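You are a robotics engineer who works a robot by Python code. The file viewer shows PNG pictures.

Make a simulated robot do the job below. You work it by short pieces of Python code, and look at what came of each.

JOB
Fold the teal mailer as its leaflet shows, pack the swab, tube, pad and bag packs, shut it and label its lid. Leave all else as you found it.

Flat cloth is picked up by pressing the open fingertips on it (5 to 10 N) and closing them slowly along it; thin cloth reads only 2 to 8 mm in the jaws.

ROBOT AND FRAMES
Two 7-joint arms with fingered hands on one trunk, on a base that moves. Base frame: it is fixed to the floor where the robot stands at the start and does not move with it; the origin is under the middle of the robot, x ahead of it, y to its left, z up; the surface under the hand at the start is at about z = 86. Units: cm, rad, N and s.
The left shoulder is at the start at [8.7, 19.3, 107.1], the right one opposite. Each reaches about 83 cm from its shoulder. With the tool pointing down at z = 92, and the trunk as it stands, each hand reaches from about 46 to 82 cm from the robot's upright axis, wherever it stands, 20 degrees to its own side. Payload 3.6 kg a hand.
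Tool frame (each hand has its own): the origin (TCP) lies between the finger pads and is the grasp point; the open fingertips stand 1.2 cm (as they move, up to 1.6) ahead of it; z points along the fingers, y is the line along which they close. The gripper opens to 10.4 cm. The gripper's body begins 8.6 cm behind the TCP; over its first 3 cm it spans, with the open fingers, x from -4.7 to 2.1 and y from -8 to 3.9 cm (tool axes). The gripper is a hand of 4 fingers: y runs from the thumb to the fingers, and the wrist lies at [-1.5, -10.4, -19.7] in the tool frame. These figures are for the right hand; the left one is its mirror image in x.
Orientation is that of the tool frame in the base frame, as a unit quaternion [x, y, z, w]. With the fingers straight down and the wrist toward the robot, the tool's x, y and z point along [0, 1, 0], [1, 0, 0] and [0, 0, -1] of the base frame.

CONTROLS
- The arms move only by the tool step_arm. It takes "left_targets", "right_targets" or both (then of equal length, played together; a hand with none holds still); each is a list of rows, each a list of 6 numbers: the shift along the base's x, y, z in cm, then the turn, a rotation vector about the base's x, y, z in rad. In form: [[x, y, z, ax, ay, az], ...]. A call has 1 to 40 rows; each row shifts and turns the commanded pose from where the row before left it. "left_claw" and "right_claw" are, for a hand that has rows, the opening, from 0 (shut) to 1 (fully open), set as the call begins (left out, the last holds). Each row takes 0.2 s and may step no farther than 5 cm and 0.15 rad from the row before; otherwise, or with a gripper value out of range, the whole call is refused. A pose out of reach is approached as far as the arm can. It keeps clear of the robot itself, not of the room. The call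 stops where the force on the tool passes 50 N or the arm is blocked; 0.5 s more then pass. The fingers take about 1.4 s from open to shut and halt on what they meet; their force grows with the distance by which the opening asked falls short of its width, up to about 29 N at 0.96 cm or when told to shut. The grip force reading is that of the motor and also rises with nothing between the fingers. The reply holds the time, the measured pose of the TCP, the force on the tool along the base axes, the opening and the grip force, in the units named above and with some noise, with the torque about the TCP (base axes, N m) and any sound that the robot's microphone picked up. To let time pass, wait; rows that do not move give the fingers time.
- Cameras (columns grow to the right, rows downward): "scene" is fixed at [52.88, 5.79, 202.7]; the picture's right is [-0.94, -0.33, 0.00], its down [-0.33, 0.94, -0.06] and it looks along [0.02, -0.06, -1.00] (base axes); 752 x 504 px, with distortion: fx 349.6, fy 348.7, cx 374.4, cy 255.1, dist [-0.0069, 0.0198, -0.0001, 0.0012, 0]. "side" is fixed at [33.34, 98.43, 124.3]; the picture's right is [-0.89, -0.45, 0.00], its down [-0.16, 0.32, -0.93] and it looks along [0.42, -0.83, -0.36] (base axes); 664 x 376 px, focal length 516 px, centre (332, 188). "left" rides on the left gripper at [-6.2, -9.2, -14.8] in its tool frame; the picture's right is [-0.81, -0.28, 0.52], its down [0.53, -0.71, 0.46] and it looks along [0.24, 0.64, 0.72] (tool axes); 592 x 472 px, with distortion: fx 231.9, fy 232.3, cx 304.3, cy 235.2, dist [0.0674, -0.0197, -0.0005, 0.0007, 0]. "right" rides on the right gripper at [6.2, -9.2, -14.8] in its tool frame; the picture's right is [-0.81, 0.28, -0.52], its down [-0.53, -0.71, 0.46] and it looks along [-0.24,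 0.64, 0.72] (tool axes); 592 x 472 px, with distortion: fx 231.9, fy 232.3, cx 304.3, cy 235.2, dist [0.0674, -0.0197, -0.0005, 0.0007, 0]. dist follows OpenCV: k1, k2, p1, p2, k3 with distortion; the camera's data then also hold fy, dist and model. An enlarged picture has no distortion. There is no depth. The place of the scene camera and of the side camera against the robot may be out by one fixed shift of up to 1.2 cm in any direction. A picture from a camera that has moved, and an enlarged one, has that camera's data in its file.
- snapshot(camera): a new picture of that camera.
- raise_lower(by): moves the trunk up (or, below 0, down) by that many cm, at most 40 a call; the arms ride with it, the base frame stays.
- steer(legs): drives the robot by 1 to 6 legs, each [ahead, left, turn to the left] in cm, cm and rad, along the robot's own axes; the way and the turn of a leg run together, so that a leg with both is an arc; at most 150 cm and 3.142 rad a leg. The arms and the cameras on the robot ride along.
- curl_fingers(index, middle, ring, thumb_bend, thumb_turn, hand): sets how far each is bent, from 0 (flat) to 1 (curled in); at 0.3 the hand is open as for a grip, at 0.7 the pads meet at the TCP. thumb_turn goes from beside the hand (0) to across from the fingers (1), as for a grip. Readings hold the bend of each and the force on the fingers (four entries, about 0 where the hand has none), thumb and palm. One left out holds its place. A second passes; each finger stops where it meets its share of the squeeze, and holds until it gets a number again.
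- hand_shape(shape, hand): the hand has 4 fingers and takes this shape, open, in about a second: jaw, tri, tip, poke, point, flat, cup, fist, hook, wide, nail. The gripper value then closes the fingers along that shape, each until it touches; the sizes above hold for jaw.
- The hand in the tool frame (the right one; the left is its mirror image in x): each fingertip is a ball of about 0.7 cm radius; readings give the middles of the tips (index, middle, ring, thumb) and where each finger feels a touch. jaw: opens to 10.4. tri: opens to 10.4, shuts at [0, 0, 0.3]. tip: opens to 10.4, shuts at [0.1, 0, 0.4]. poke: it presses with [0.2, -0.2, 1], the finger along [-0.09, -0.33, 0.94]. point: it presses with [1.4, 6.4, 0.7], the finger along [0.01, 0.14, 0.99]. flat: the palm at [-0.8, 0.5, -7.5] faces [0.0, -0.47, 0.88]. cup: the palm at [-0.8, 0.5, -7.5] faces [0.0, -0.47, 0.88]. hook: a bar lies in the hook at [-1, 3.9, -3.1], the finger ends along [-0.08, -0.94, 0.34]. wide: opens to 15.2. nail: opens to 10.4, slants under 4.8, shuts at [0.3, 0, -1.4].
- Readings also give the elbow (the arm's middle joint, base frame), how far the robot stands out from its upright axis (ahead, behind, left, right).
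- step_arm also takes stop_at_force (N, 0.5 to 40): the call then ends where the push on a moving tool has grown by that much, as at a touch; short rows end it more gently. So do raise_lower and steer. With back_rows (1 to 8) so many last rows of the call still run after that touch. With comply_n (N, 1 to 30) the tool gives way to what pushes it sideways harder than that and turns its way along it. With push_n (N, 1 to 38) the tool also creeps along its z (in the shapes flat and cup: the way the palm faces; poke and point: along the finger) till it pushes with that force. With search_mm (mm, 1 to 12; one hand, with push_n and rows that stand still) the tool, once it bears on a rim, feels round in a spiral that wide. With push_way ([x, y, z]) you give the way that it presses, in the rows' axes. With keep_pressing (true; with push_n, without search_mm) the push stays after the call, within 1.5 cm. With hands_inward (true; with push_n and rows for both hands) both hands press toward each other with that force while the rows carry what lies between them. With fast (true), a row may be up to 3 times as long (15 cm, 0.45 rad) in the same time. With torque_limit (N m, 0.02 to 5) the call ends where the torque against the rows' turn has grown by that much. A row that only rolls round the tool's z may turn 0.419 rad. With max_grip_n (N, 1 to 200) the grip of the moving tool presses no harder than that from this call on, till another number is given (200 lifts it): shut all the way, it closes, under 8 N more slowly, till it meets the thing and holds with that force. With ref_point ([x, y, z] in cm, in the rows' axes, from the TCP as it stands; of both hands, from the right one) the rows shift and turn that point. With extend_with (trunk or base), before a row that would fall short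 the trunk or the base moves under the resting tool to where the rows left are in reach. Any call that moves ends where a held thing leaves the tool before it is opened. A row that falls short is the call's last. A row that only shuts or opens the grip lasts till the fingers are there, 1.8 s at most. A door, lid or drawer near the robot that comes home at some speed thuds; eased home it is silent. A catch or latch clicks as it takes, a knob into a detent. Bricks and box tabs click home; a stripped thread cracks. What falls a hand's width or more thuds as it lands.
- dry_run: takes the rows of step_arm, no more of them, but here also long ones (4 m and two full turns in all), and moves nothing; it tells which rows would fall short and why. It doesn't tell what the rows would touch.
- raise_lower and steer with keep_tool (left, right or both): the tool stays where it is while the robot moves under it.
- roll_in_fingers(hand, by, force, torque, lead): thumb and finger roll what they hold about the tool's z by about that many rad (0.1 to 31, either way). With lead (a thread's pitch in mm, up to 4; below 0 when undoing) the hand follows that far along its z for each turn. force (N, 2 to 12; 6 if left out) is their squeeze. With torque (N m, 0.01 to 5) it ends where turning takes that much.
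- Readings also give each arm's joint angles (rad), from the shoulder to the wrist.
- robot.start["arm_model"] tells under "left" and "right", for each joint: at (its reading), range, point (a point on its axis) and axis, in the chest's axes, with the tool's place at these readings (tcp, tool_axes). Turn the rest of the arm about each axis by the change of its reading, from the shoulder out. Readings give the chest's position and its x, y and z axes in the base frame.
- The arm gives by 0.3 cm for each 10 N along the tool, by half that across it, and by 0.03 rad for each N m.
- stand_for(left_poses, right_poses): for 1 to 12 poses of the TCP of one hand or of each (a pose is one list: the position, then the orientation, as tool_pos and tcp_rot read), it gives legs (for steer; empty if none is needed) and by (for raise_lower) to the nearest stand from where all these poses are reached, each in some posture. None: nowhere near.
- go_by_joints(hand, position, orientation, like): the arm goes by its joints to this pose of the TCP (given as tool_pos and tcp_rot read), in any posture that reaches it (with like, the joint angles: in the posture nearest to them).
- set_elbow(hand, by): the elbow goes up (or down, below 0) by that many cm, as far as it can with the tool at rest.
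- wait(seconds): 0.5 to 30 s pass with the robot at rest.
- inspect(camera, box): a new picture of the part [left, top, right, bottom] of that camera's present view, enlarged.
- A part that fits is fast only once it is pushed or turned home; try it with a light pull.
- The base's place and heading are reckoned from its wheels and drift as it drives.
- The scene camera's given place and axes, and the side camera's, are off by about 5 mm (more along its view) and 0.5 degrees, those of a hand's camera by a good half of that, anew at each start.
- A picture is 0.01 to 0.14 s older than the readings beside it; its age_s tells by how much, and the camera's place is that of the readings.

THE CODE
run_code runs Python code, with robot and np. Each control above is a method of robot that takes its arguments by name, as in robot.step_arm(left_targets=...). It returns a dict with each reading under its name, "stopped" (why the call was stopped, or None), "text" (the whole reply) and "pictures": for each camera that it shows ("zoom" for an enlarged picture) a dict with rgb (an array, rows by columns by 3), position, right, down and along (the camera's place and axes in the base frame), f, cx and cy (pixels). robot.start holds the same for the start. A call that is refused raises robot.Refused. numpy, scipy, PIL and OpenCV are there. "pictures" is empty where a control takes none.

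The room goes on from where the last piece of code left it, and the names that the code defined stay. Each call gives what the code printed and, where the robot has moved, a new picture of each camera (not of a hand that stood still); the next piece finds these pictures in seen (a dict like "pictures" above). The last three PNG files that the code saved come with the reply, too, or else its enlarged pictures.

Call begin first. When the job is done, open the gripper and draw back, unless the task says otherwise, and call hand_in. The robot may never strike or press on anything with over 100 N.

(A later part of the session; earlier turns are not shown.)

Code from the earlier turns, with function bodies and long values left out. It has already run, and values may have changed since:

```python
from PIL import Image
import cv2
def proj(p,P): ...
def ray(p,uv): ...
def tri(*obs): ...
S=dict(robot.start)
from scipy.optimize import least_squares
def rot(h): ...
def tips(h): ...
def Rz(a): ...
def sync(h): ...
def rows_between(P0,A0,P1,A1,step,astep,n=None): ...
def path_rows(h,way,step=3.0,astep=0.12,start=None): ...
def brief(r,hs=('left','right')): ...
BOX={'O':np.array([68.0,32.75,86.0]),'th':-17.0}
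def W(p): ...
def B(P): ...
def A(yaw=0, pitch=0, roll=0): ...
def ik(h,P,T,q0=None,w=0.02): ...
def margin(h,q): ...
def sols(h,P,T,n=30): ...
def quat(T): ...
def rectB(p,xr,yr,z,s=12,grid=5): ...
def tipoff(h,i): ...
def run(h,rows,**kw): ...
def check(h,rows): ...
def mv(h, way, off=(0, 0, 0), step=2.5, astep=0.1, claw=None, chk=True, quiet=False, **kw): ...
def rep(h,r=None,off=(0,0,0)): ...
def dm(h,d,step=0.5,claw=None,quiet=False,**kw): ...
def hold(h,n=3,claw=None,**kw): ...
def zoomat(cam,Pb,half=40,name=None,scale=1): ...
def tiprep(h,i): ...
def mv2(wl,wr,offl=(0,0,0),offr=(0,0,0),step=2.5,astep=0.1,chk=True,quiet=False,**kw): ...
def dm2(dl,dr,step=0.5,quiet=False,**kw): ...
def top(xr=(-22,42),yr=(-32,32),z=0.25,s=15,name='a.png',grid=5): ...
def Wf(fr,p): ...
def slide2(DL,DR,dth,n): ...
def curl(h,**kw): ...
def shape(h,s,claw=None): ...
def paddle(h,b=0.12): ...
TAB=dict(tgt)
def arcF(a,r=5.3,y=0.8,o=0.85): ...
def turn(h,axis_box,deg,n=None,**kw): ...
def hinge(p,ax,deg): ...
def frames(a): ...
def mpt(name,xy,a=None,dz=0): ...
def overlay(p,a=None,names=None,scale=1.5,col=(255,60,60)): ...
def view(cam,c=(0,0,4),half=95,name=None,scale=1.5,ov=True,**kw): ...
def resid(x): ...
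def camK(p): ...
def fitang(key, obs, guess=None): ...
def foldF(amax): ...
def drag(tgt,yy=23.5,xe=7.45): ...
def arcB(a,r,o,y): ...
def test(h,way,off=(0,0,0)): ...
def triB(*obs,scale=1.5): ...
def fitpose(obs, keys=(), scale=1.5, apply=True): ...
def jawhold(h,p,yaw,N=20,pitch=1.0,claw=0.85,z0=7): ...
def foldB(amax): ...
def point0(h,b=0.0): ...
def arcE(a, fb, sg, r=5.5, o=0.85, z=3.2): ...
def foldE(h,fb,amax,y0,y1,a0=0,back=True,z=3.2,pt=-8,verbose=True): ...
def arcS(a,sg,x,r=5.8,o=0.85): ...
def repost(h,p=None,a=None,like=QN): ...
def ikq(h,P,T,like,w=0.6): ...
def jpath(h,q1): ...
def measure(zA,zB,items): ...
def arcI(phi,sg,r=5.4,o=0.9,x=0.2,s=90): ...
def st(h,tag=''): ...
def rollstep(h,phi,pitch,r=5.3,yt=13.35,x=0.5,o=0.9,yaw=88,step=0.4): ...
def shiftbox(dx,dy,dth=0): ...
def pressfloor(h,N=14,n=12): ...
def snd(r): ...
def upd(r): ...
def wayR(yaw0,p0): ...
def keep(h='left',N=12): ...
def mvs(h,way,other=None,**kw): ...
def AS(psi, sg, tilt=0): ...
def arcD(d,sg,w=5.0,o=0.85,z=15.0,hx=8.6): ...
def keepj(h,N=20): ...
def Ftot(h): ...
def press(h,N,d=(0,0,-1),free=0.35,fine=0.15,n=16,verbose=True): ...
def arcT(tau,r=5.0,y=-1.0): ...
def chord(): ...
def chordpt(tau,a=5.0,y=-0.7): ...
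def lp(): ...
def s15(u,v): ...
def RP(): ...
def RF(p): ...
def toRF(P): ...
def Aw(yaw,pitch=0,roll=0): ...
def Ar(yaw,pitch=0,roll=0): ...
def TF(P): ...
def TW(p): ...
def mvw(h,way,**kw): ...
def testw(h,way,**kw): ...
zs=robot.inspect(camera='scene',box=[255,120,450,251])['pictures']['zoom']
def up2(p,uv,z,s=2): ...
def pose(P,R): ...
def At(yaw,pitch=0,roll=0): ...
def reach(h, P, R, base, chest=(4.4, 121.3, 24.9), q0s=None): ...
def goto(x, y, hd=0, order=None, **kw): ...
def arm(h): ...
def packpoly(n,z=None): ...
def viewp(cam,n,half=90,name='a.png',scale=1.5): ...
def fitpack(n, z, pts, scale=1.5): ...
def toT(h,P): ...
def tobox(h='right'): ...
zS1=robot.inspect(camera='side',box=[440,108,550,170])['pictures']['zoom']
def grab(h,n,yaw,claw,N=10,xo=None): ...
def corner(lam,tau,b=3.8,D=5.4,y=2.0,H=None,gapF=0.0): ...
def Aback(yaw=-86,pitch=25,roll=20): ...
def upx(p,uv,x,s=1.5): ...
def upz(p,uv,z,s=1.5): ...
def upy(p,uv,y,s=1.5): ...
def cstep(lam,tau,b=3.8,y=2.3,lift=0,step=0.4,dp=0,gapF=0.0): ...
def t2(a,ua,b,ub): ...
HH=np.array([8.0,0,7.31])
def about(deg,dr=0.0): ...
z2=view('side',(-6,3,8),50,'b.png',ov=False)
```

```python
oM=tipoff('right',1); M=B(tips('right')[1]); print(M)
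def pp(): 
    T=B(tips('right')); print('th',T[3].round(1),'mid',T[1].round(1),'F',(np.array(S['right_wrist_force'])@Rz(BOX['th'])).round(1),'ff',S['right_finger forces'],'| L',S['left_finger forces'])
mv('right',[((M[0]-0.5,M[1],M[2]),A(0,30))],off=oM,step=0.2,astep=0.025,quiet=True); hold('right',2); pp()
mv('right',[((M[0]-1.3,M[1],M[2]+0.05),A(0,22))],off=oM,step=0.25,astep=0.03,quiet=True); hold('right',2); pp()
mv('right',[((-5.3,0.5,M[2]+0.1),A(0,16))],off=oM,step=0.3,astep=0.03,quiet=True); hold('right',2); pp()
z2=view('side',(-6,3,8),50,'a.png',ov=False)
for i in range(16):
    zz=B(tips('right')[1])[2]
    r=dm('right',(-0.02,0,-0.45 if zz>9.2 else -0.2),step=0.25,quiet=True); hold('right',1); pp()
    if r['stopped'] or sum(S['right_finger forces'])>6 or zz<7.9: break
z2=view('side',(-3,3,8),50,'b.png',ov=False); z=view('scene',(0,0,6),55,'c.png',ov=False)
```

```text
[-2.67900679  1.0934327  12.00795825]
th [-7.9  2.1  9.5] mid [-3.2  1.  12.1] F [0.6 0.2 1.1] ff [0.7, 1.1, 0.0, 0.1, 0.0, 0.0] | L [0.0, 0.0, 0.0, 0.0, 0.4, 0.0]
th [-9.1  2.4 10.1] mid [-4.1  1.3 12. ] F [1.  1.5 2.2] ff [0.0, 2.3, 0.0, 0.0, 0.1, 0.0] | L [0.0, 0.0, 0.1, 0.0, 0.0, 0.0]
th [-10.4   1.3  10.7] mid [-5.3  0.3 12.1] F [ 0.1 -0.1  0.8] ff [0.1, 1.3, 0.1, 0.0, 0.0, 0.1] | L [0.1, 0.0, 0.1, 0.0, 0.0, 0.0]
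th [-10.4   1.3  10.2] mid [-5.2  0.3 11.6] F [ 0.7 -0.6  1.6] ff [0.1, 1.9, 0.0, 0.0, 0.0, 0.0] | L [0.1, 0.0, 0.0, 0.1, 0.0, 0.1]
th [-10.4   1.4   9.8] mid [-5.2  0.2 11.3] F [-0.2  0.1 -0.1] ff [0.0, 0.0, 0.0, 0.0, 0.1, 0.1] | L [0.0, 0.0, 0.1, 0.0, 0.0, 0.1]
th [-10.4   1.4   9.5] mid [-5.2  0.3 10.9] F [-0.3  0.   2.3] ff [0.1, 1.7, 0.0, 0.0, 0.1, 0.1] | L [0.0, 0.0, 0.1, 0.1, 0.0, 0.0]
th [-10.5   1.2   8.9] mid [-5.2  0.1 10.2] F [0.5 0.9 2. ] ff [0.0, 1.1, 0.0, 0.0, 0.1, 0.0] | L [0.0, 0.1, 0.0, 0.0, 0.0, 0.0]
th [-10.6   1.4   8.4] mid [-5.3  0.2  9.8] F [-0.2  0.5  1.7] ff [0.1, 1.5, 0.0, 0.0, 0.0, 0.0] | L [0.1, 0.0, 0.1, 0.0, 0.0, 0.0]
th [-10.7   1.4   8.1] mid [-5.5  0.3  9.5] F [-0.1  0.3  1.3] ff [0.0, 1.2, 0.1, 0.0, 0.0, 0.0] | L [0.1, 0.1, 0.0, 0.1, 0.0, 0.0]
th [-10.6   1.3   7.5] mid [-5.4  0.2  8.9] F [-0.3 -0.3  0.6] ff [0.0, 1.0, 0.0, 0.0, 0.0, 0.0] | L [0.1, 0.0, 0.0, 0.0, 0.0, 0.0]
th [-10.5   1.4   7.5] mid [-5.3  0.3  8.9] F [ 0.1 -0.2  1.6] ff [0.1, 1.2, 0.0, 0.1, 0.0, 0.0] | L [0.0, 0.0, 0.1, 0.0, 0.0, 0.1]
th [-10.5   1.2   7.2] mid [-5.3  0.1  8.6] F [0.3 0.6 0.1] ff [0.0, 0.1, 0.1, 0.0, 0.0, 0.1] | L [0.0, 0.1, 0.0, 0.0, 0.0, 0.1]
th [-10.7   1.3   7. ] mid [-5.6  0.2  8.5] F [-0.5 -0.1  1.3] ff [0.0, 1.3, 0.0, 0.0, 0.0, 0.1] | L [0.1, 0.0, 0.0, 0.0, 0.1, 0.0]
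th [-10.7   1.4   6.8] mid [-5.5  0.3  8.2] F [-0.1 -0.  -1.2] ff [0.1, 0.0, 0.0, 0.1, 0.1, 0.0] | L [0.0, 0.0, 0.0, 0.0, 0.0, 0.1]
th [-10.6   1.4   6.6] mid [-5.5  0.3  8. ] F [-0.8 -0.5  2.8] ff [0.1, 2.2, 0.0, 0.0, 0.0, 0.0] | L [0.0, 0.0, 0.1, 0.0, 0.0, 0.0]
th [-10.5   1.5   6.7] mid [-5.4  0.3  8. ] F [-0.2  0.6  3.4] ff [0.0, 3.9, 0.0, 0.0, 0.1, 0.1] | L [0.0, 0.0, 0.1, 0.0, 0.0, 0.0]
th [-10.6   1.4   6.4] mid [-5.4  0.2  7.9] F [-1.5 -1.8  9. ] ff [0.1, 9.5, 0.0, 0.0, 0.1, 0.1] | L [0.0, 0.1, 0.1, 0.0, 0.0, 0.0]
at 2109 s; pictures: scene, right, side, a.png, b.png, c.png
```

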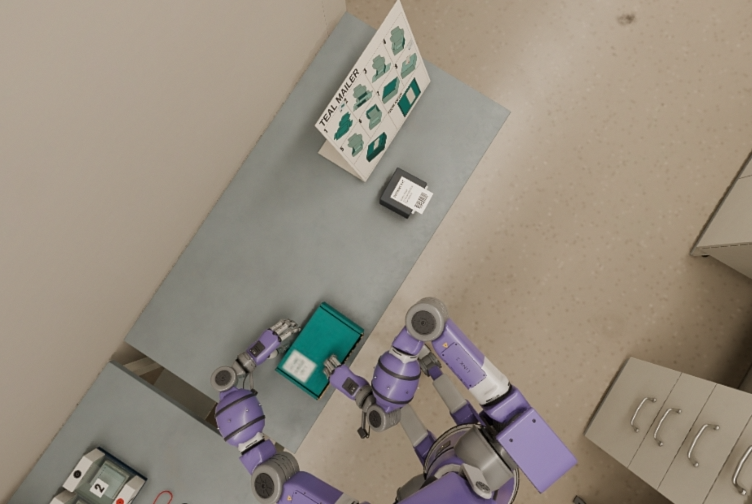

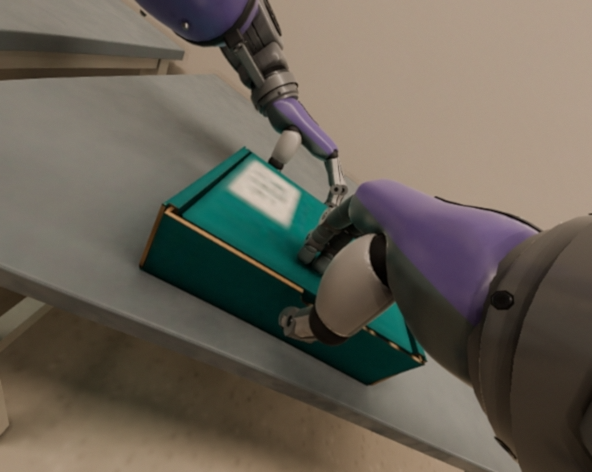

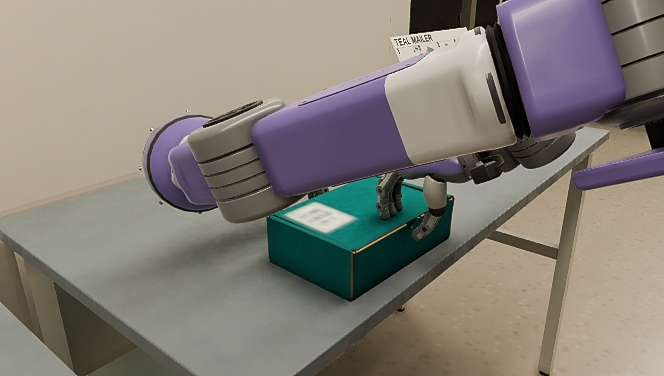

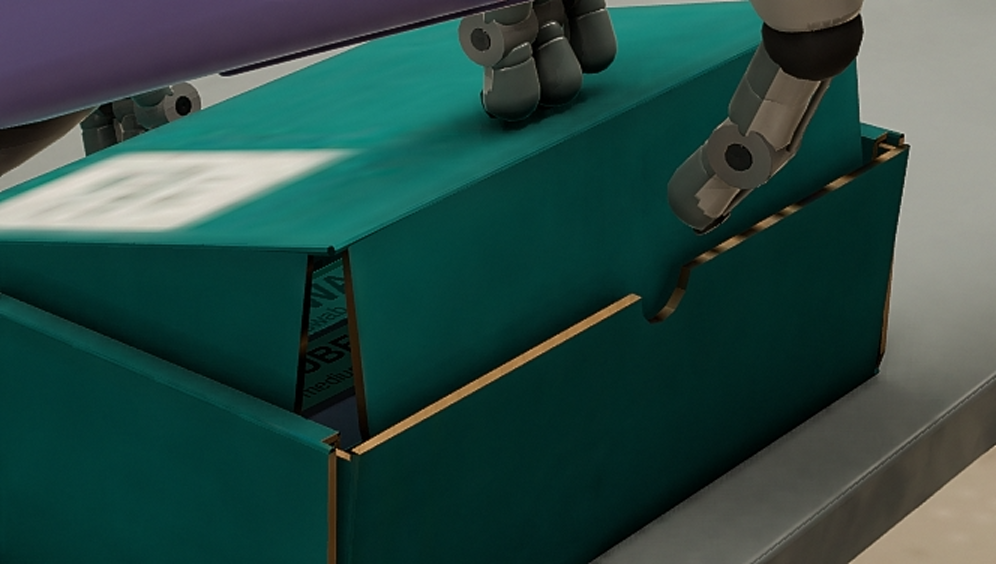

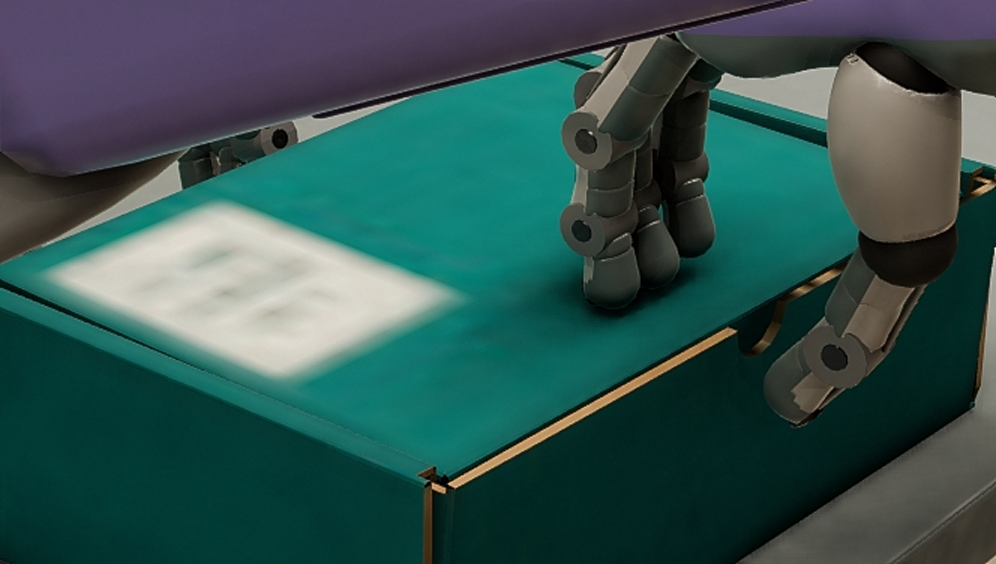

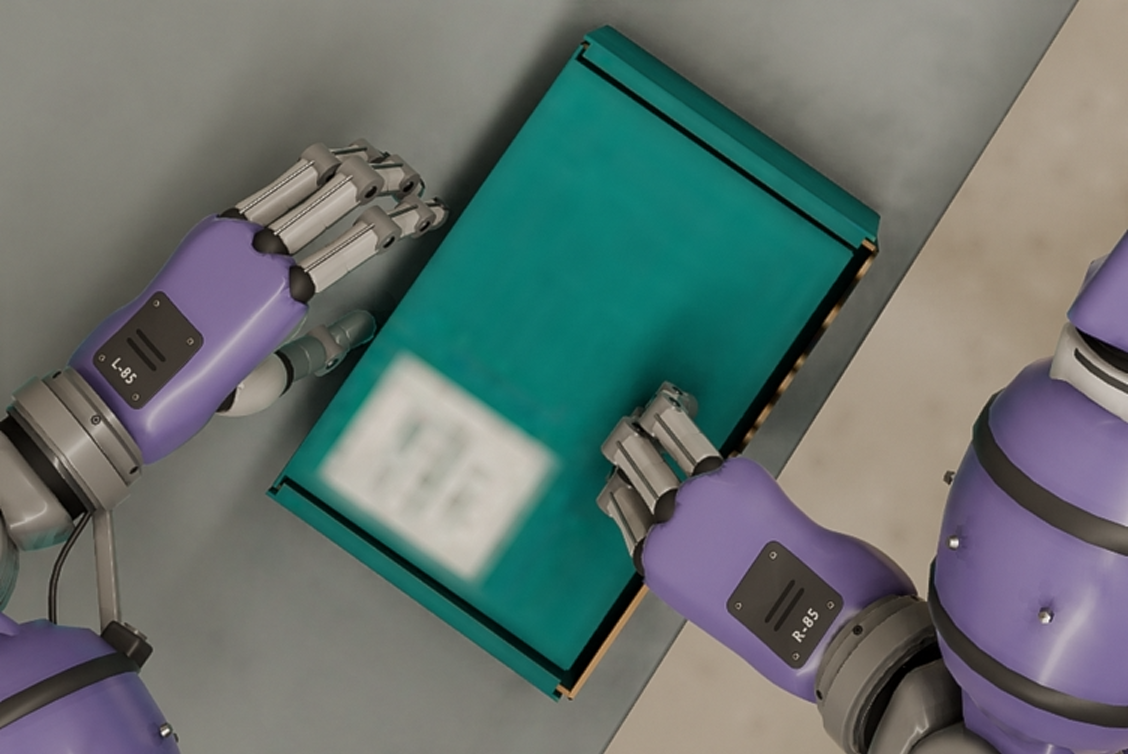

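```python
for i in range(3):
    upd(robot.wait(seconds=30)); pp()
za=view('side',(-6,3,7),36,'a.png',ov=False)
for i in range(4):
    dm('right',(0,0,0.3),step=0.15,quiet=True); hold('right',2); pp()
mv('right',[((-5.5,0,12),A(0,12))],off=oM,step=0.8)
mv('left',[((13,3,5),None),((15,14,10),None),((12,24,15),A(-60,10))],step=1.2,astep=0.07)
upd(robot.wait(seconds=10))
z2=view('side',(-3,3,6),50,'b.png',ov=False); z=view('scene',(0,0,6),55,'c.png',ov=False)
```

```text
th [-10.7   1.4   6.5] mid [-5.5  0.3  7.9] F [-1.1 -1.1  9.4] ff [0.1, 9.1, 0.0, 0.0, 0.0, 0.0] | L [0.0, 0.0, 0.0, 0.0, 0.0, 0.0]
th [-10.6   1.4   6.5] mid [-5.4  0.3  8. ] F [-0.9  0.5  9.2] ff [0.0, 9.1, 0.0, 0.1, 0.0, 0.0] | L [0.0, 0.0, 0.0, 0.0, 0.0, 0.0]
th [-10.5   1.4   6.6] mid [-5.4  0.3  8. ] F [-1.4 -1.   8.9] ff [0.0, 10.0, 0.1, 0.1, 0.0, 0.1] | L [0.1, 0.0, 0.0, 0.0, 0.0, 0.0]
th [-10.7   1.3   6.6] mid [-5.5  0.2  8. ] F [-0.4  0.2  2.9] ff [0.1, 2.6, 0.0, 0.0, 0.0, 0.0] | L [0.1, 0.1, 0.1, 0.1, 0.1, 0.0]
th [-10.7   1.3   6.6] mid [-5.5  0.2  8. ] F [-0.5 -0.5 -0.1] ff [0.0, 0.2, 0.1, 0.2, 0.0, 0.0] | L [0.0, 0.1, 0.0, 0.0, 0.0, 0.0]
th [-10.7   1.3   7.1] mid [-5.5  0.3  8.5] F [-0.1  0.5  1.2] ff [0.1, 0.0, 0.0, 0.0, 0.0, 0.0] | L [0.0, 0.0, 0.1, 0.1, 0.1, 0.0]
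th [-10.5   1.3   7.4] mid [-5.4  0.2  8.8] F [-0.7 -0.6  0.3] ff [0.0, 0.0, 0.0, 0.0, 0.0, 0.1] | L [0.1, 0.1, 0.0, 0.0, 0.1, 0.1]
  right pt [-5.82  0.13 11.98] F [-0.4  0.9 -1. ] ff [0.0, 0.0, 0.0, 0.0, 0.0, 0.0] w 4.06 
NOT RUN: left hand would fall short: row 11, 13, 14, 15 (row 11: the arm is stretched; short by 1.1 cm and 0.0 rad; another posture of the arm reaches the last pose; with extend_with the robot looks for a place from which the rows are in reach)
Traceback (most recent call last):
  File "code226", line 7, in <module>
    mv('left',[((13,3,5),None),((15,14,10),None),((12,24,15),A(-60,10))],step=1.2,astep=0.07)
    ~~^^^^^^^^^^^^^^^^^^^^^^^^^^^^^^^^^^^^^^^^^^^^^^^^^^^^^^^^^^^^^^^^^^^^^^^^^^^^^^^^^^^^^^^
  File "code17", line 29, in mv
    if 'every row' not in t: print('NOT RUN:',t); raise RuntimeError('reach')
                                                  ^^^^^^^^^^^^^^^^^^^^^^^^^^^
RuntimeError: reach
at 2206 s; pictures: scene, right, side, a.png
```

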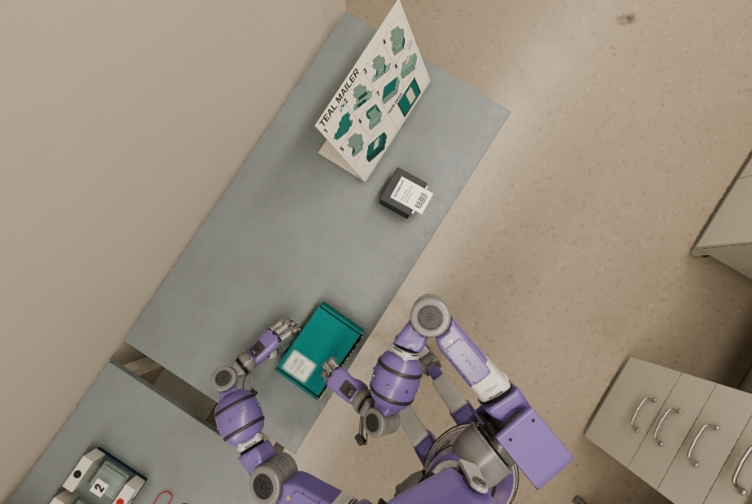

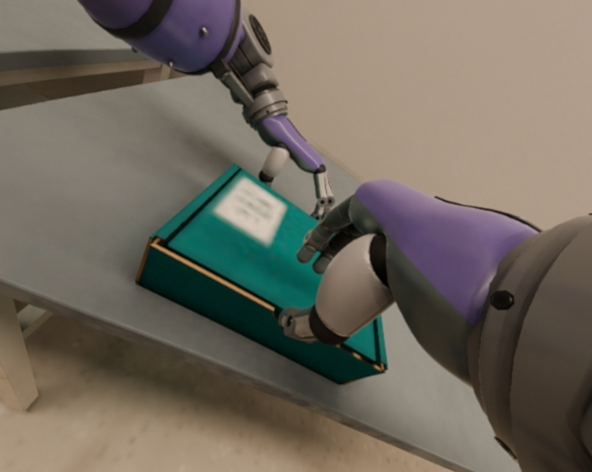

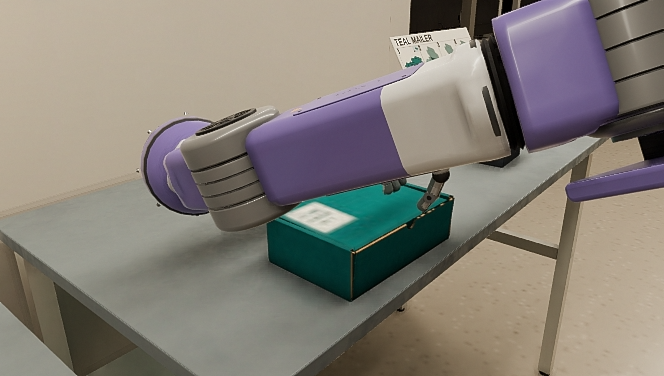

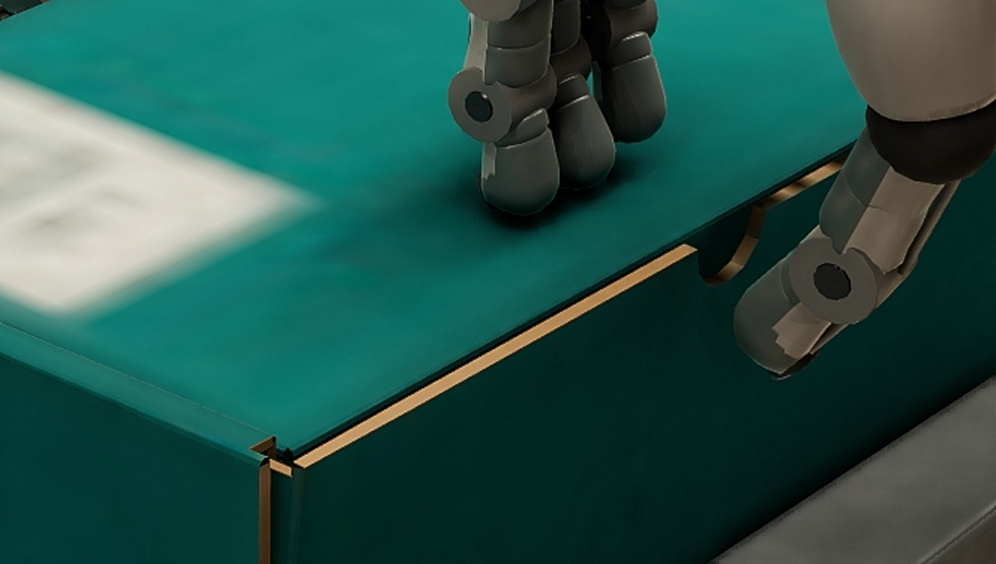

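```python
w=[((11.5,4,5.5),None),((11.5,13,11),A(-70,15)),((6,25,16),A(-40,10))]
mv('left',w,step=1.2,astep=0.07); arm('left')
def tr(a,ua,sa,b,ub,sb):
    X,e=tri((a,((ua[0]+.5)/sa-.5,(ua[1]+.5)/sa-.5)),(b,((ub[0]+.5)/sb-.5,(ub[1]+.5)/sb-.5))); return X,e
LC=[]
for u,v in [((1129,433),(511,153)),((1371,564),(1031,229)),((1285,723),(920,307)),((1042,591),(379,224)),((1216,719),(779,312)),((1178,724),(722,318))]:
    X,e=tr(zs,u,2,zS1,v,1.8); LC.append(X); print(TF(X).round(2),e)
print(np.linalg.norm(LC[0]-LC[1]),np.linalg.norm(LC[1]-LC[2]))
z2=view('side',(-3,3,6),50,'b.png',ov=False); z=view('scene',(0,0,6),55,'c.png',ov=False)
```

```text
left pt [ 5.99 25.17 16.08] F [ 0.  -0.4 -0.2] ff [0.0, 0.1, 0.0, 0.0, 0.1, 0.0] w 6.1 
left q [1.57, 1.73, -1.22, 2.01, 1.73, -0.66, -0.19] elbow TF [-23.  49.  36.] wrist [ 2. 35. 34.] tcp [11.5 24.7 16.1]
[ 13.07 -61.45   7.57] [0.02, 0.02]
[  1.73 -62.19   7.55] [0.0, 0.0]
[  1.2  -54.65   7.55] [0.01, 0.01]
[ 12.57 -53.9    7.56] [0.0, 0.0]
[  3.62 -53.33   7.31] [0.06, 0.06]
[  4.64 -52.41   7.21] [0.26, 0.26]
11.371767067052545 7.561228310218938
at 2211 s; pictures: scene, left, side, b.png, c.png
```

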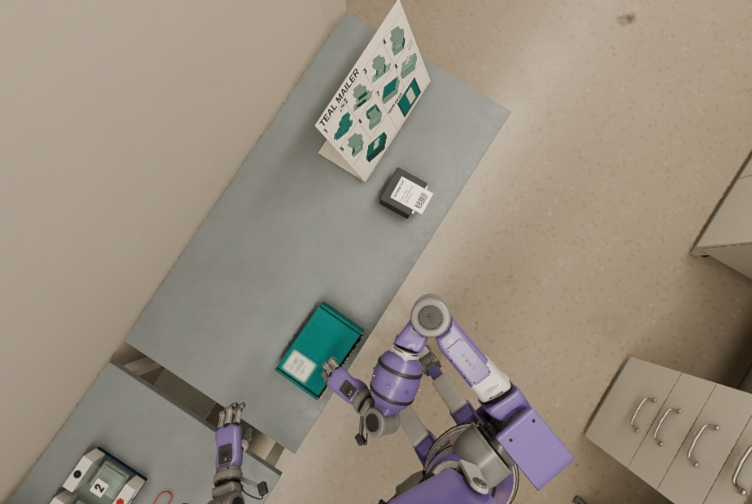

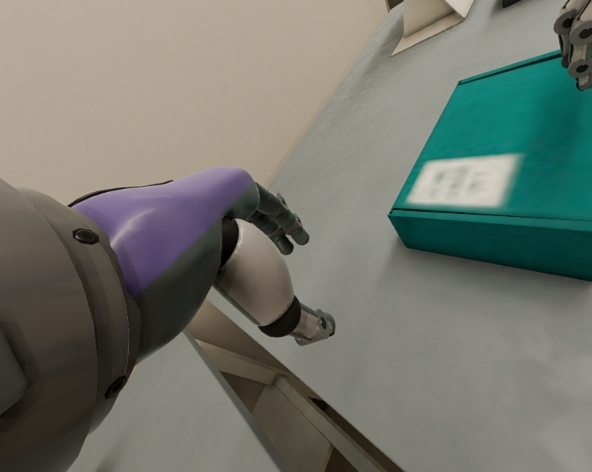

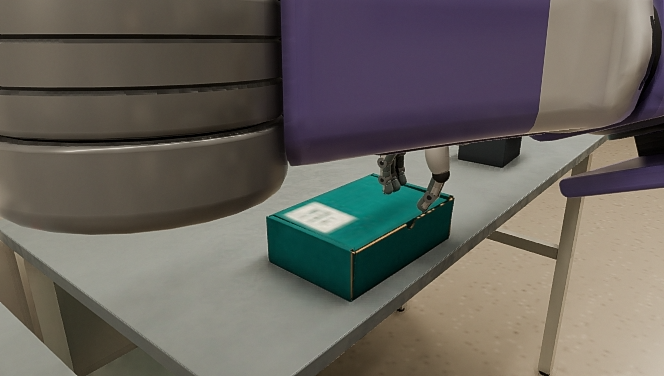

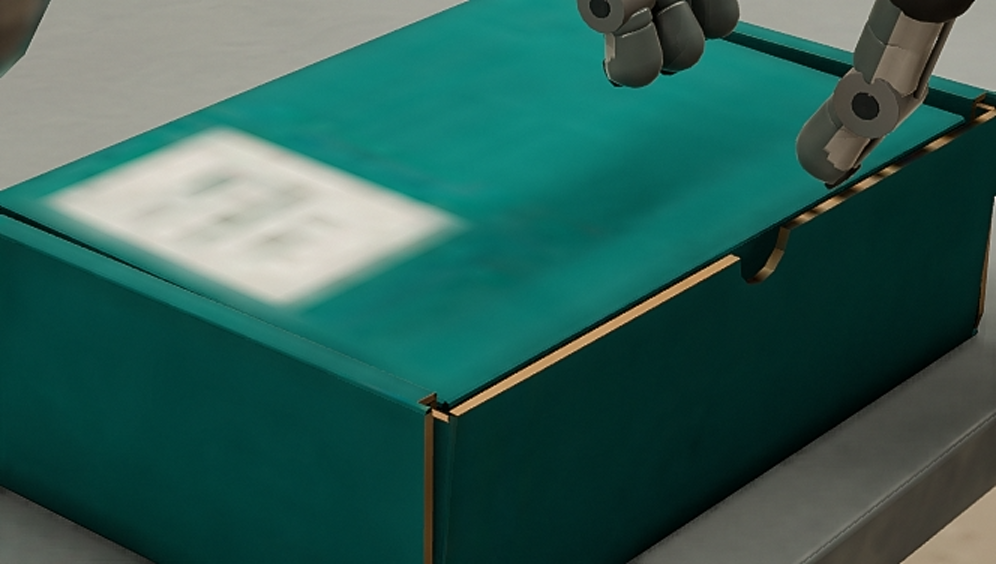

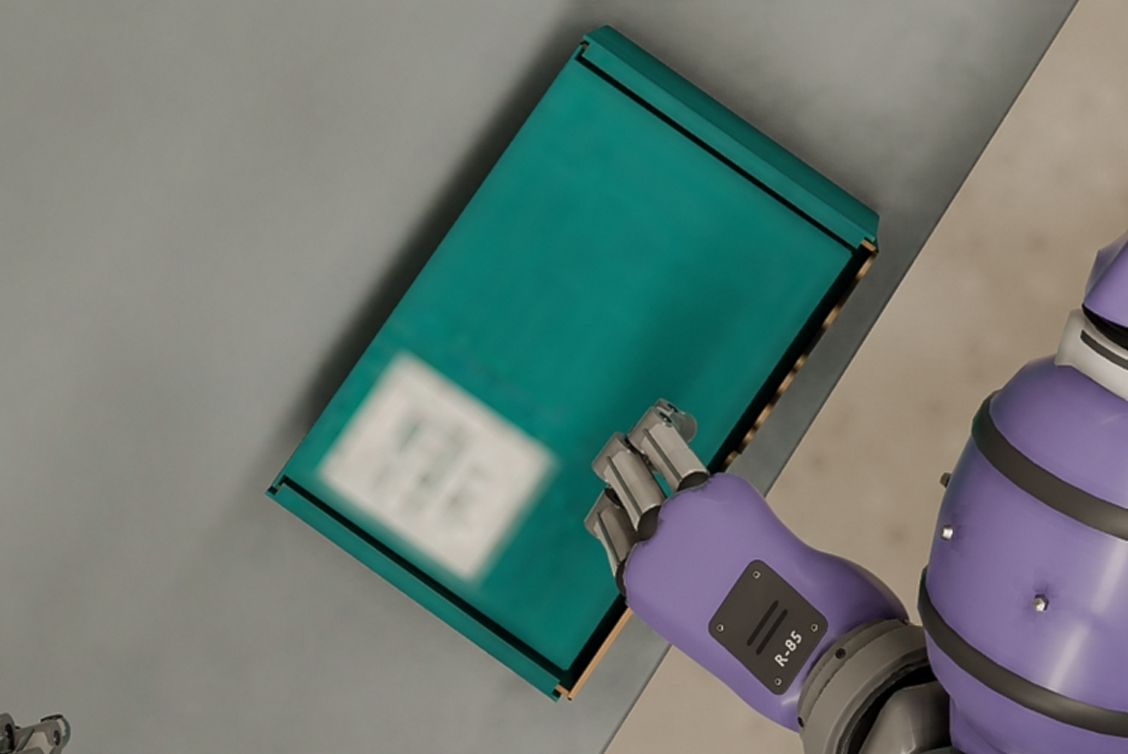

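```python
mv('right',[((-6,-3,16),A(0,12))],step=1.5)
goto(-58,2,-18); goto(-58,2,0); goto(-58,-44,0); arm('left'); arm('right')
LE=(LC[1]+LC[2])/2; LF=(LC[0]+LC[3])/2; la=np.degrees(np.arctan2(*(LF-LE)[[1,0]])); print(la,la-TAB['th'])
ul=(LF-LE)/np.linalg.norm(LF-LE)
w=[(LE-ul*10+[0,6,8],Aw(la,40)),(LE-ul*6+[0,0,3],Aw(la,70)),(LE-ul*4,Aw(la,76))]
testw('right',w+[(LE+ul*0.8,None)])
```

```text
right pt [-6.01 -2.88 16.14] F [-0.1 -0.3 -0.9] ff [0.1, 0.1, 0.0, 0.1, 0.0, 0.0] w 4.06 
base TF [-58.4   1.8] -18.0 stop None
base TF [-57.8   1.6] 0.8 stop None
base TF [-58.1 -43.5] -0.1 stop None
left q [1.6, 1.73, -1.23, 2.01, 1.73, -0.67, -0.19] elbow TF [-53.   7.  36.] wrist [-25.   1.  34.] tcp [-13.   -5.4  16. ]
right q [2.07, 0.28, -1.66, 2.26, 0.73, -1.6, 1.72] elbow TF [-21. -69.  36.] wrist [-30. -41.  33.] tcp [-16.4 -35.7  15.9]
-9.40956860397076 3.7404313960292406
right every row is in reach
at 2221 s; pictures: scene, right, left, side
```

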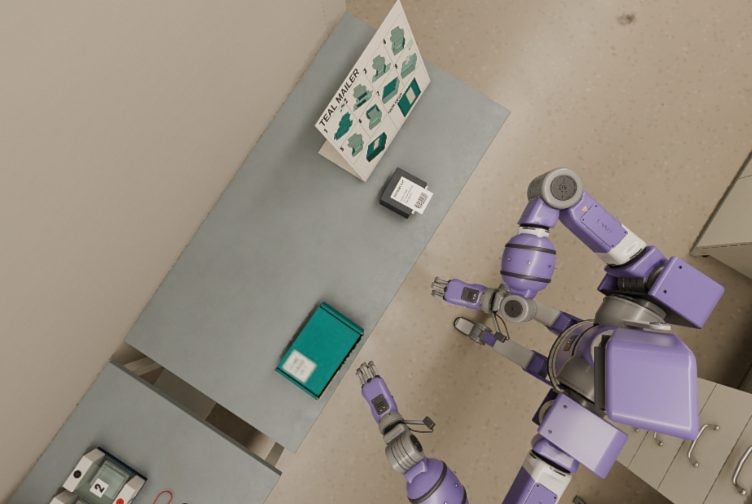

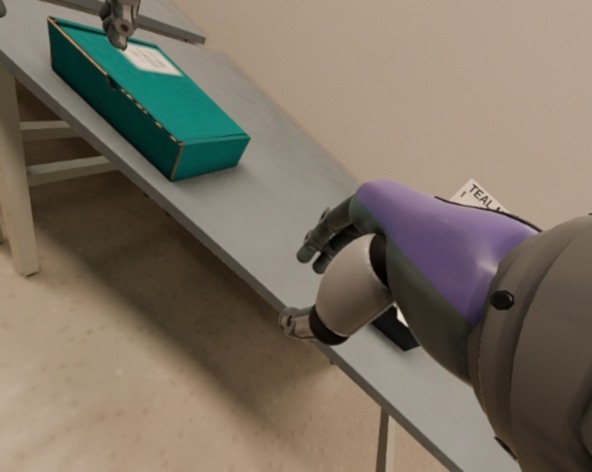

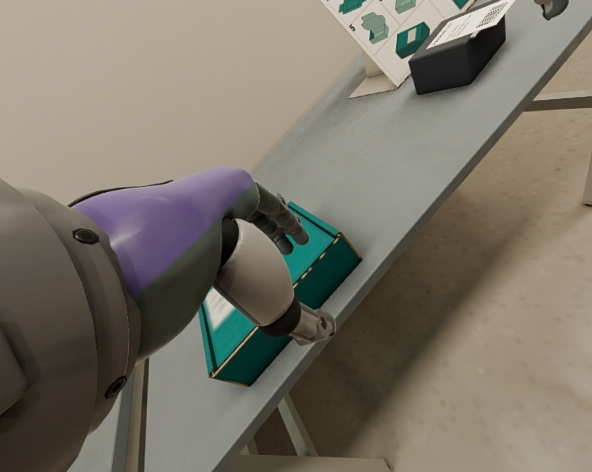

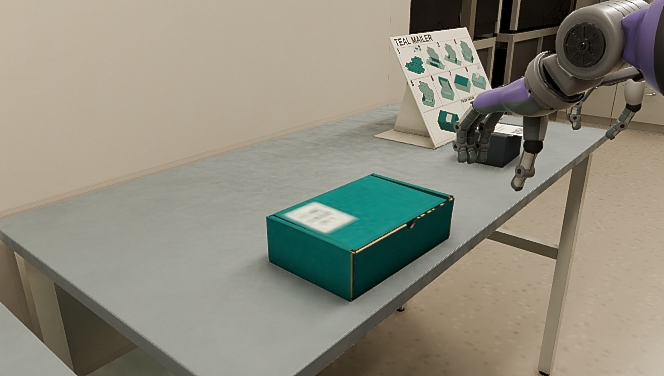

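```python
mvw('right',[(LE-ul*9+[0,-2,8],Aw(la,35))],step=1.5,astep=0.07,claw=0.4); arm('right')
def viewpts(cam,P,c,half,name,scale=1.5):
    z=zoomat(cam,B(c),half); im=cv2.resize(z['rgb'].astype(np.uint8),None,fx=scale,fy=scale,interpolation=cv2.INTER_CUBIC)
    uv=(proj(z,P)+0.5)*scale-0.5
    for i in range(len(uv)): cv2.line(im,tuple(int(x*16) for x in uv[i]),tuple(int(x*16) for x in uv[(i+1)%len(uv)]),(255,40,40),1,cv2.LINE_AA,4)
    Image.fromarray(im).save(name); print(cam,uv.round(0).tolist()); return z
zr1=viewpts('right',LC[:4],(LE+LF)/2,70,'a.png')
def campx(h,P,R,X):
    s=1 if h=='right' else -1
    c=P+R@np.array([6.2*s,-9.2,-14.8]); rr=R@np.array([-0.81,0.28*s,-0.52*s]); dd=R@np.array([-0.53*s,-0.71,0.46]); aa=R@np.array([-0.24*s,0.64,0.72]); d=X-c
    return np.round([304+232*(d@rr)/(d@aa),235+232*(d@dd)/(d@aa),d@aa])
for yaw in(-40,-55,-70):
    for pit in (10,25,40):
        P=TW((4,-27,12)); print(yaw,pit,campx('left',P,At(yaw,pit),LE),reach('left',P,At(yaw,pit),(-58.1,-43.5,0))[0])
```

```text
right pt [-10.81 -61.04  15.54] F [-0.2  1.2 -0.7] ff [0.1, 0.0, 0.0, 0.0, 0.1, 0.0] w 4.06 
right q [2.0, 1.15, -1.91, 2.43, -0.01, -1.2, 1.69] elbow TF [-37. -90.  33.] wrist [-27. -64.  26.] tcp [ -7.4 -61.1  15.5]
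right [[564.0, 343.0], [543.0, 541.0], [261.0, 387.0], [363.0, 222.0]]
-40 10 [468.  81.  28.] 0.0
-40 25 [483. 117.  30.] 0.0
-40 40 [503. 150.  30.] 0.0
-55 10 [401. 102.  34.] 0.0
-55 25 [420. 141.  36.] 0.0
-55 40 [441. 175.  37.] 0.0
-70 10 [351. 125.  39.] 0.0
-70 25 [373. 163.  42.] 0.0
-70 40 [395. 198.  43.] 0.0
at 2225 s; pictures: scene, right, side, a.png
```

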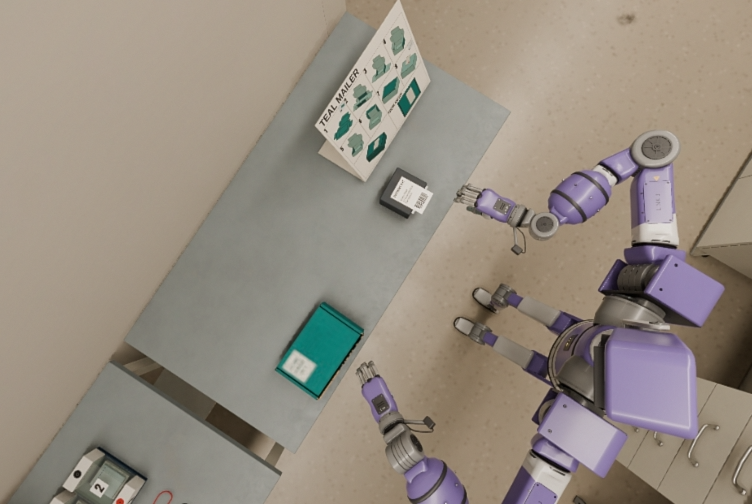

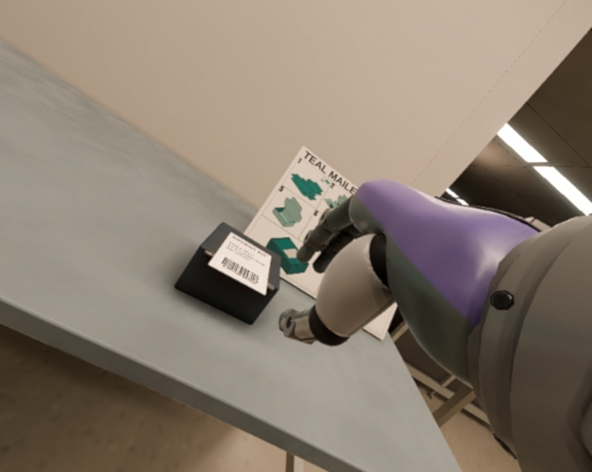

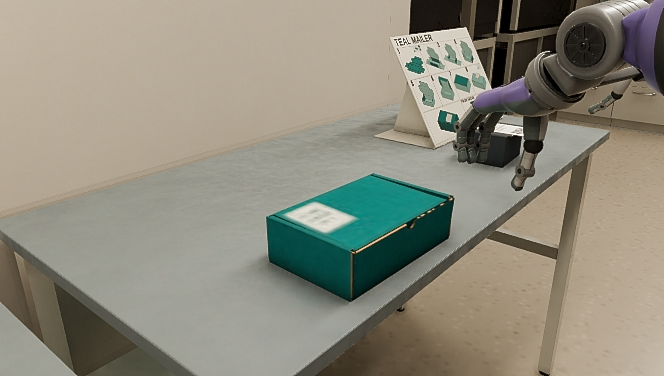

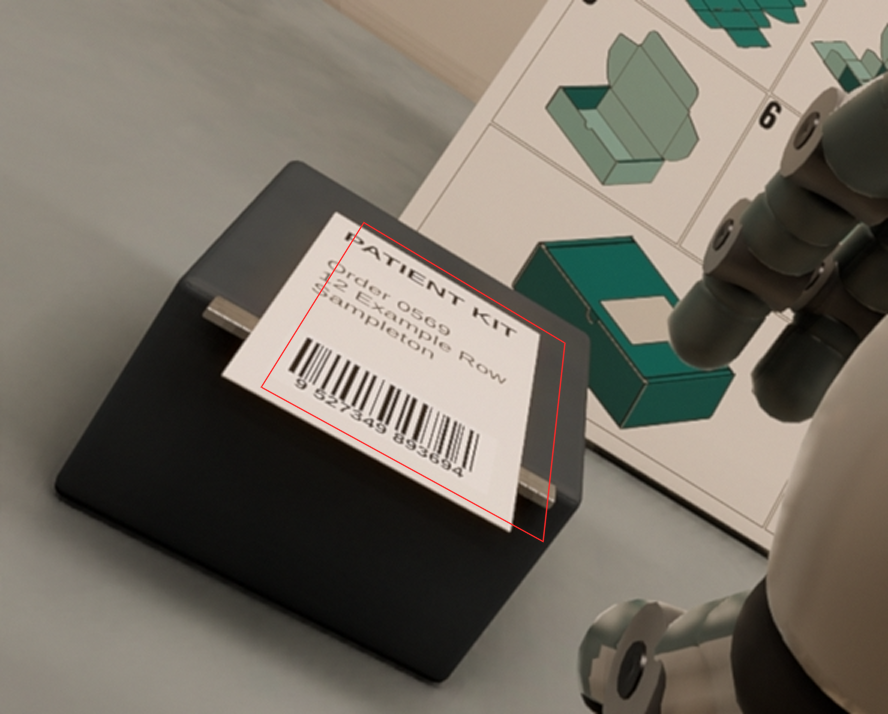

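```python
LC0=[x.copy() for x in LC[:4]]; Lc0=np.mean(LC0,0)
def lab(x): return [Lc0+Rz(x[3])@(p-Lc0)+x[:3] for p in LC0]
def fitlab(obs,dzw=0.0):
    def f(x):
        P=lab(x); return np.concatenate([(proj(z,P[i])[0]+0.5)*1.5-0.5-np.array(u) for z,pts in obs for i,u in pts.items()]+[[x[2]*dzw]])
    s=least_squares(f,np.zeros(4)); print('shift TF',(s.x[:3]@Rz(TAB['th'])).round(2),'dth',s.x[3].round(1),'res',s.fun.round(0)); return lab(s.x)
ob1=(zr1,{0:(539,334),1:(511,531),2:(221,376),3:(335,213)})
LR=fitlab([ob1],20); LE=(LR[1]+LR[2])/2; LF=(LR[0]+LR[3])/2; ul=(LF-LE)/np.linalg.norm(LF-LE); la=np.degrees(np.arctan2(ul[1],ul[0]))
mvw('left',[(TW((0,-22,16)),At(-45,25)),(TW((5,-28,11)),At(-58,38))],step=1.5,astep=0.07); arm('left')
mvw('right',[(LE-ul*7+[0,0,3],Aw(la,62)),(LE-ul*3.5+[0,0,0.3],Aw(la,76))],step=1.0,astep=0.06,claw=0.3); arm('right'); print([TF(t).round(1).tolist() for t in tips('right')])
zr2=viewpts('right',LR,(LE+LF)/2,80,'a.png'); zl2=viewpts('left',LR,LE,45,'b.png')
```

```text
shift TF [-0.31  0.86 -0.07] dth 0.3 res [ 1. -1. -1.  1.  0. -0. -0. -2. -1.]
  left pt [  0.78 -27.72  11.12] F [-0.5 -0.3  0.2] ff [0.0, 0.0, 0.0, 0.0, 0.1, 0.1] w 6.1 
left q [1.35, 0.82, -0.91, 1.3, 2.27, -0.72, -1.24] elbow TF [-32.  -3.  21.] wrist [ -4. -10.  20.] tcp [  5.  -28.1  11.1]
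  right pt [ -5.79 -57.6    7.91] F [-0.6 -0.2  0.1] ff [0.0, 0.0, 0.1, 0.1, 0.0, 0.0] w 3.04 
right q [1.5, 0.74, -2.03, 1.77, -1.15, -1.59, 2.27] elbow TF [-31. -82.  21.] wrist [-24. -61.   3.] tcp [ -2.3 -57.8   7.9]
[[-1.4, -57.1, 10.0], [-1.3, -58.9, 9.9], [-1.4, -60.5, 10.3], [-2.6, -57.7, 5.6]]
right [[493.0, 435.0], [672.0, 432.0], [361.0, 252.0], [272.0, 315.0]]
left [[-8.0, 552.0], [468.0, 305.0], [442.0, 419.0], [-95.0, 681.0]]
at 2232 s; pictures: scene, right, left, side, a.png, b.png
```

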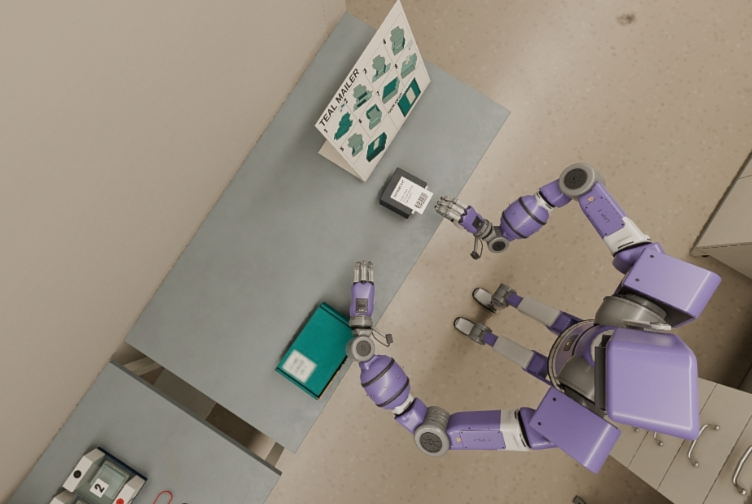

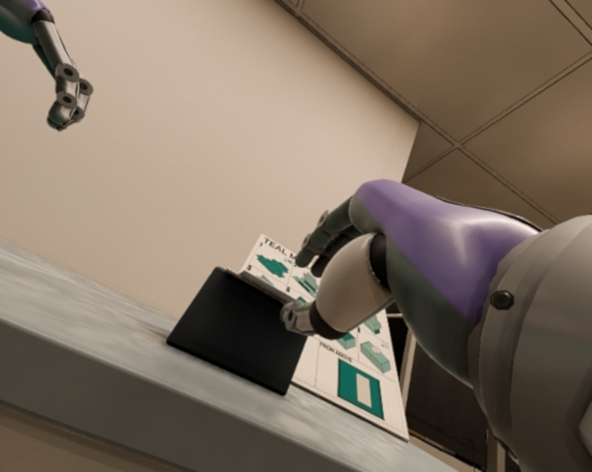

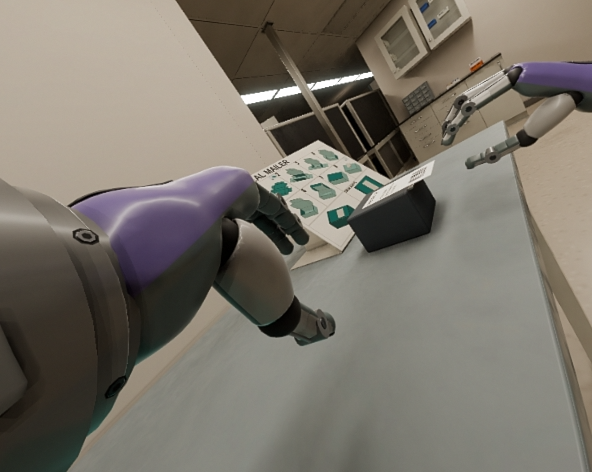

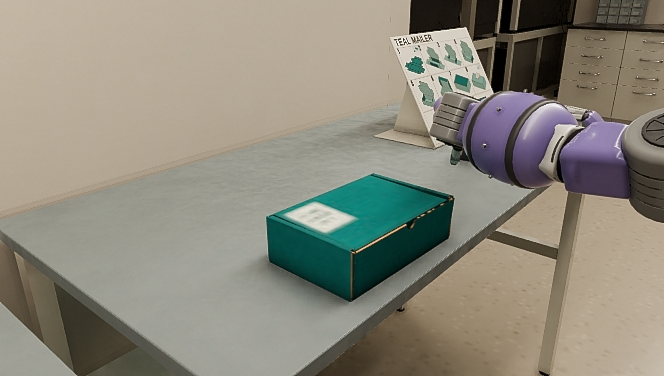

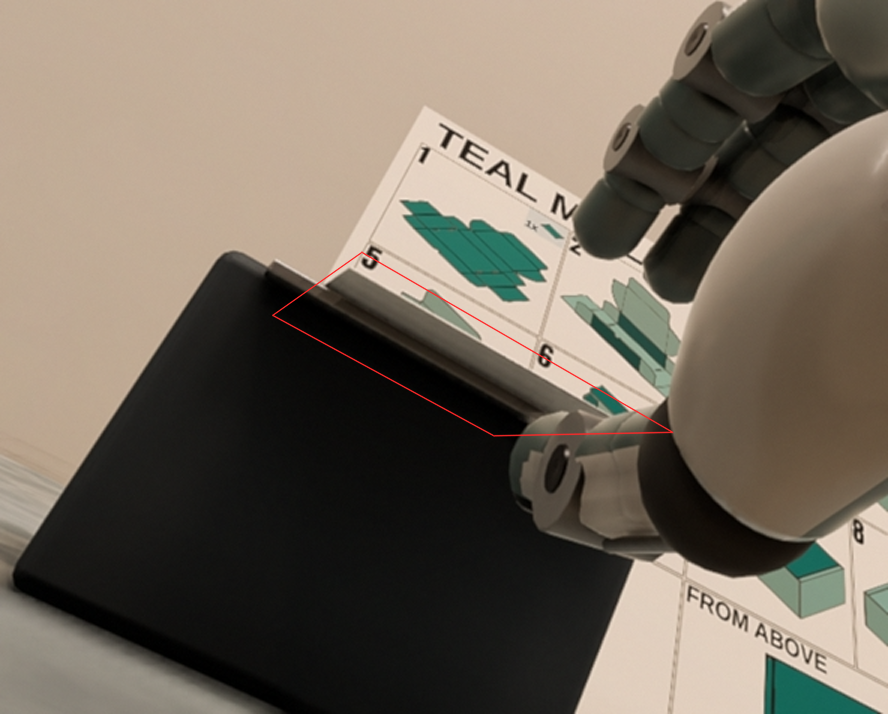

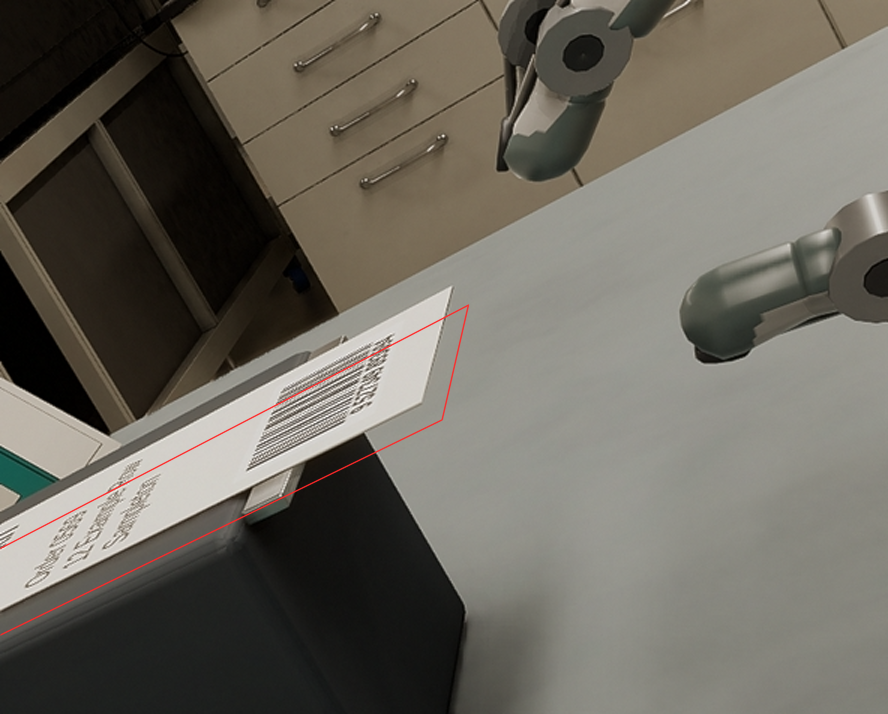

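```python
T=tips('right'); print(((proj(zl2,T)+0.5)*1.5-0.5).round(0).tolist())
def upTy(p,uv,y,s=1.5):
    c,v=ray(p,((uv[0]+0.5)/s-0.5,(uv[1]+0.5)/s-0.5)); cb=TF(c); vb=v@Rz(TAB['th']); return (cb+vb*(y-cb[1])/vb[1])
ti=upTy(zl2,(546,141),TF(T[0])[1]); tt=upTy(zl2,(723,313),TF(T[3])[1])
print('index err',(ti-TF(T[0])).round(2),'thumb err',(tt-TF(T[3])).round(2))
a=upTy(zl2,(452,287),TF(LR[1])[1]); b=upTy(zl2,(421,404),TF(LR[2])[1]); print(a.round(2),b.round(2),TF(LR[1]).round(2),TF(LR[2]).round(2))
LR2=fitlab([ob1,(zr2,{2:(346,268)})],0); print([TF(p).round(2).tolist() for p in LR2])
```

```text
[[533.0, 176.0], [538.0, 158.0], [544.0, 117.0], [722.0, 340.0]]
index err [-0.42 -0.    0.45] thumb err [-0.2  -0.    0.46]
[  1.53 -61.36   7.97] [  1.03 -53.82   7.9 ] [  1.44 -61.36   7.48] [  0.87 -53.82   7.48]
shift TF [ 0.17  0.86 -0.35] dth 0.1 res [-2.  1. -5. -1.  2. -1.  0.  1.  3.  0. -0.]
[[13.25, -60.58, 7.22], [1.9, -61.33, 7.2], [1.37, -53.79, 7.2], [12.74, -53.03, 7.21]]
at 2232 s; pictures: none, as the robot has not moved
```

```python
LE=(LR2[1]+LR2[2])/2; LF=(LR2[0]+LR2[3])/2; LE[2]=LF[2]=86+7.36; ul=(LF-LE)/np.linalg.norm(LF-LE); la=np.degrees(np.arctan2(ul[1],ul[0]))
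oP=(-0.1,0,0.35)
mvw('right',[(LE-ul*1.5,Aw(la,82)),(LE+ul*1.0,None)],off=oP,step=0.4,astep=0.04,claw=0.16); print([TF(t).round(2).tolist() for t in tips('right')])
zl2=view('left',B(LE),40,'b.png',ov=False); zr2=view('right',B(LE),70,'a.png',ov=False); z=view('scene',B(LE),25,'c.png',ov=False)
```

```text
right pt [ -0.96 -57.19   7.38] F [ 0.2 -0.6  0.3] ff [0.1, 0.0, 0.0, 0.0, 0.1, 0.0] w 1.66 
[[2.84, -56.86, 8.89], [2.87, -58.53, 8.81], [2.67, -60.06, 9.08], [2.26, -57.49, 5.78]]
at 2235 s; pictures: scene, right, side, b.png, a.png, c.png
```

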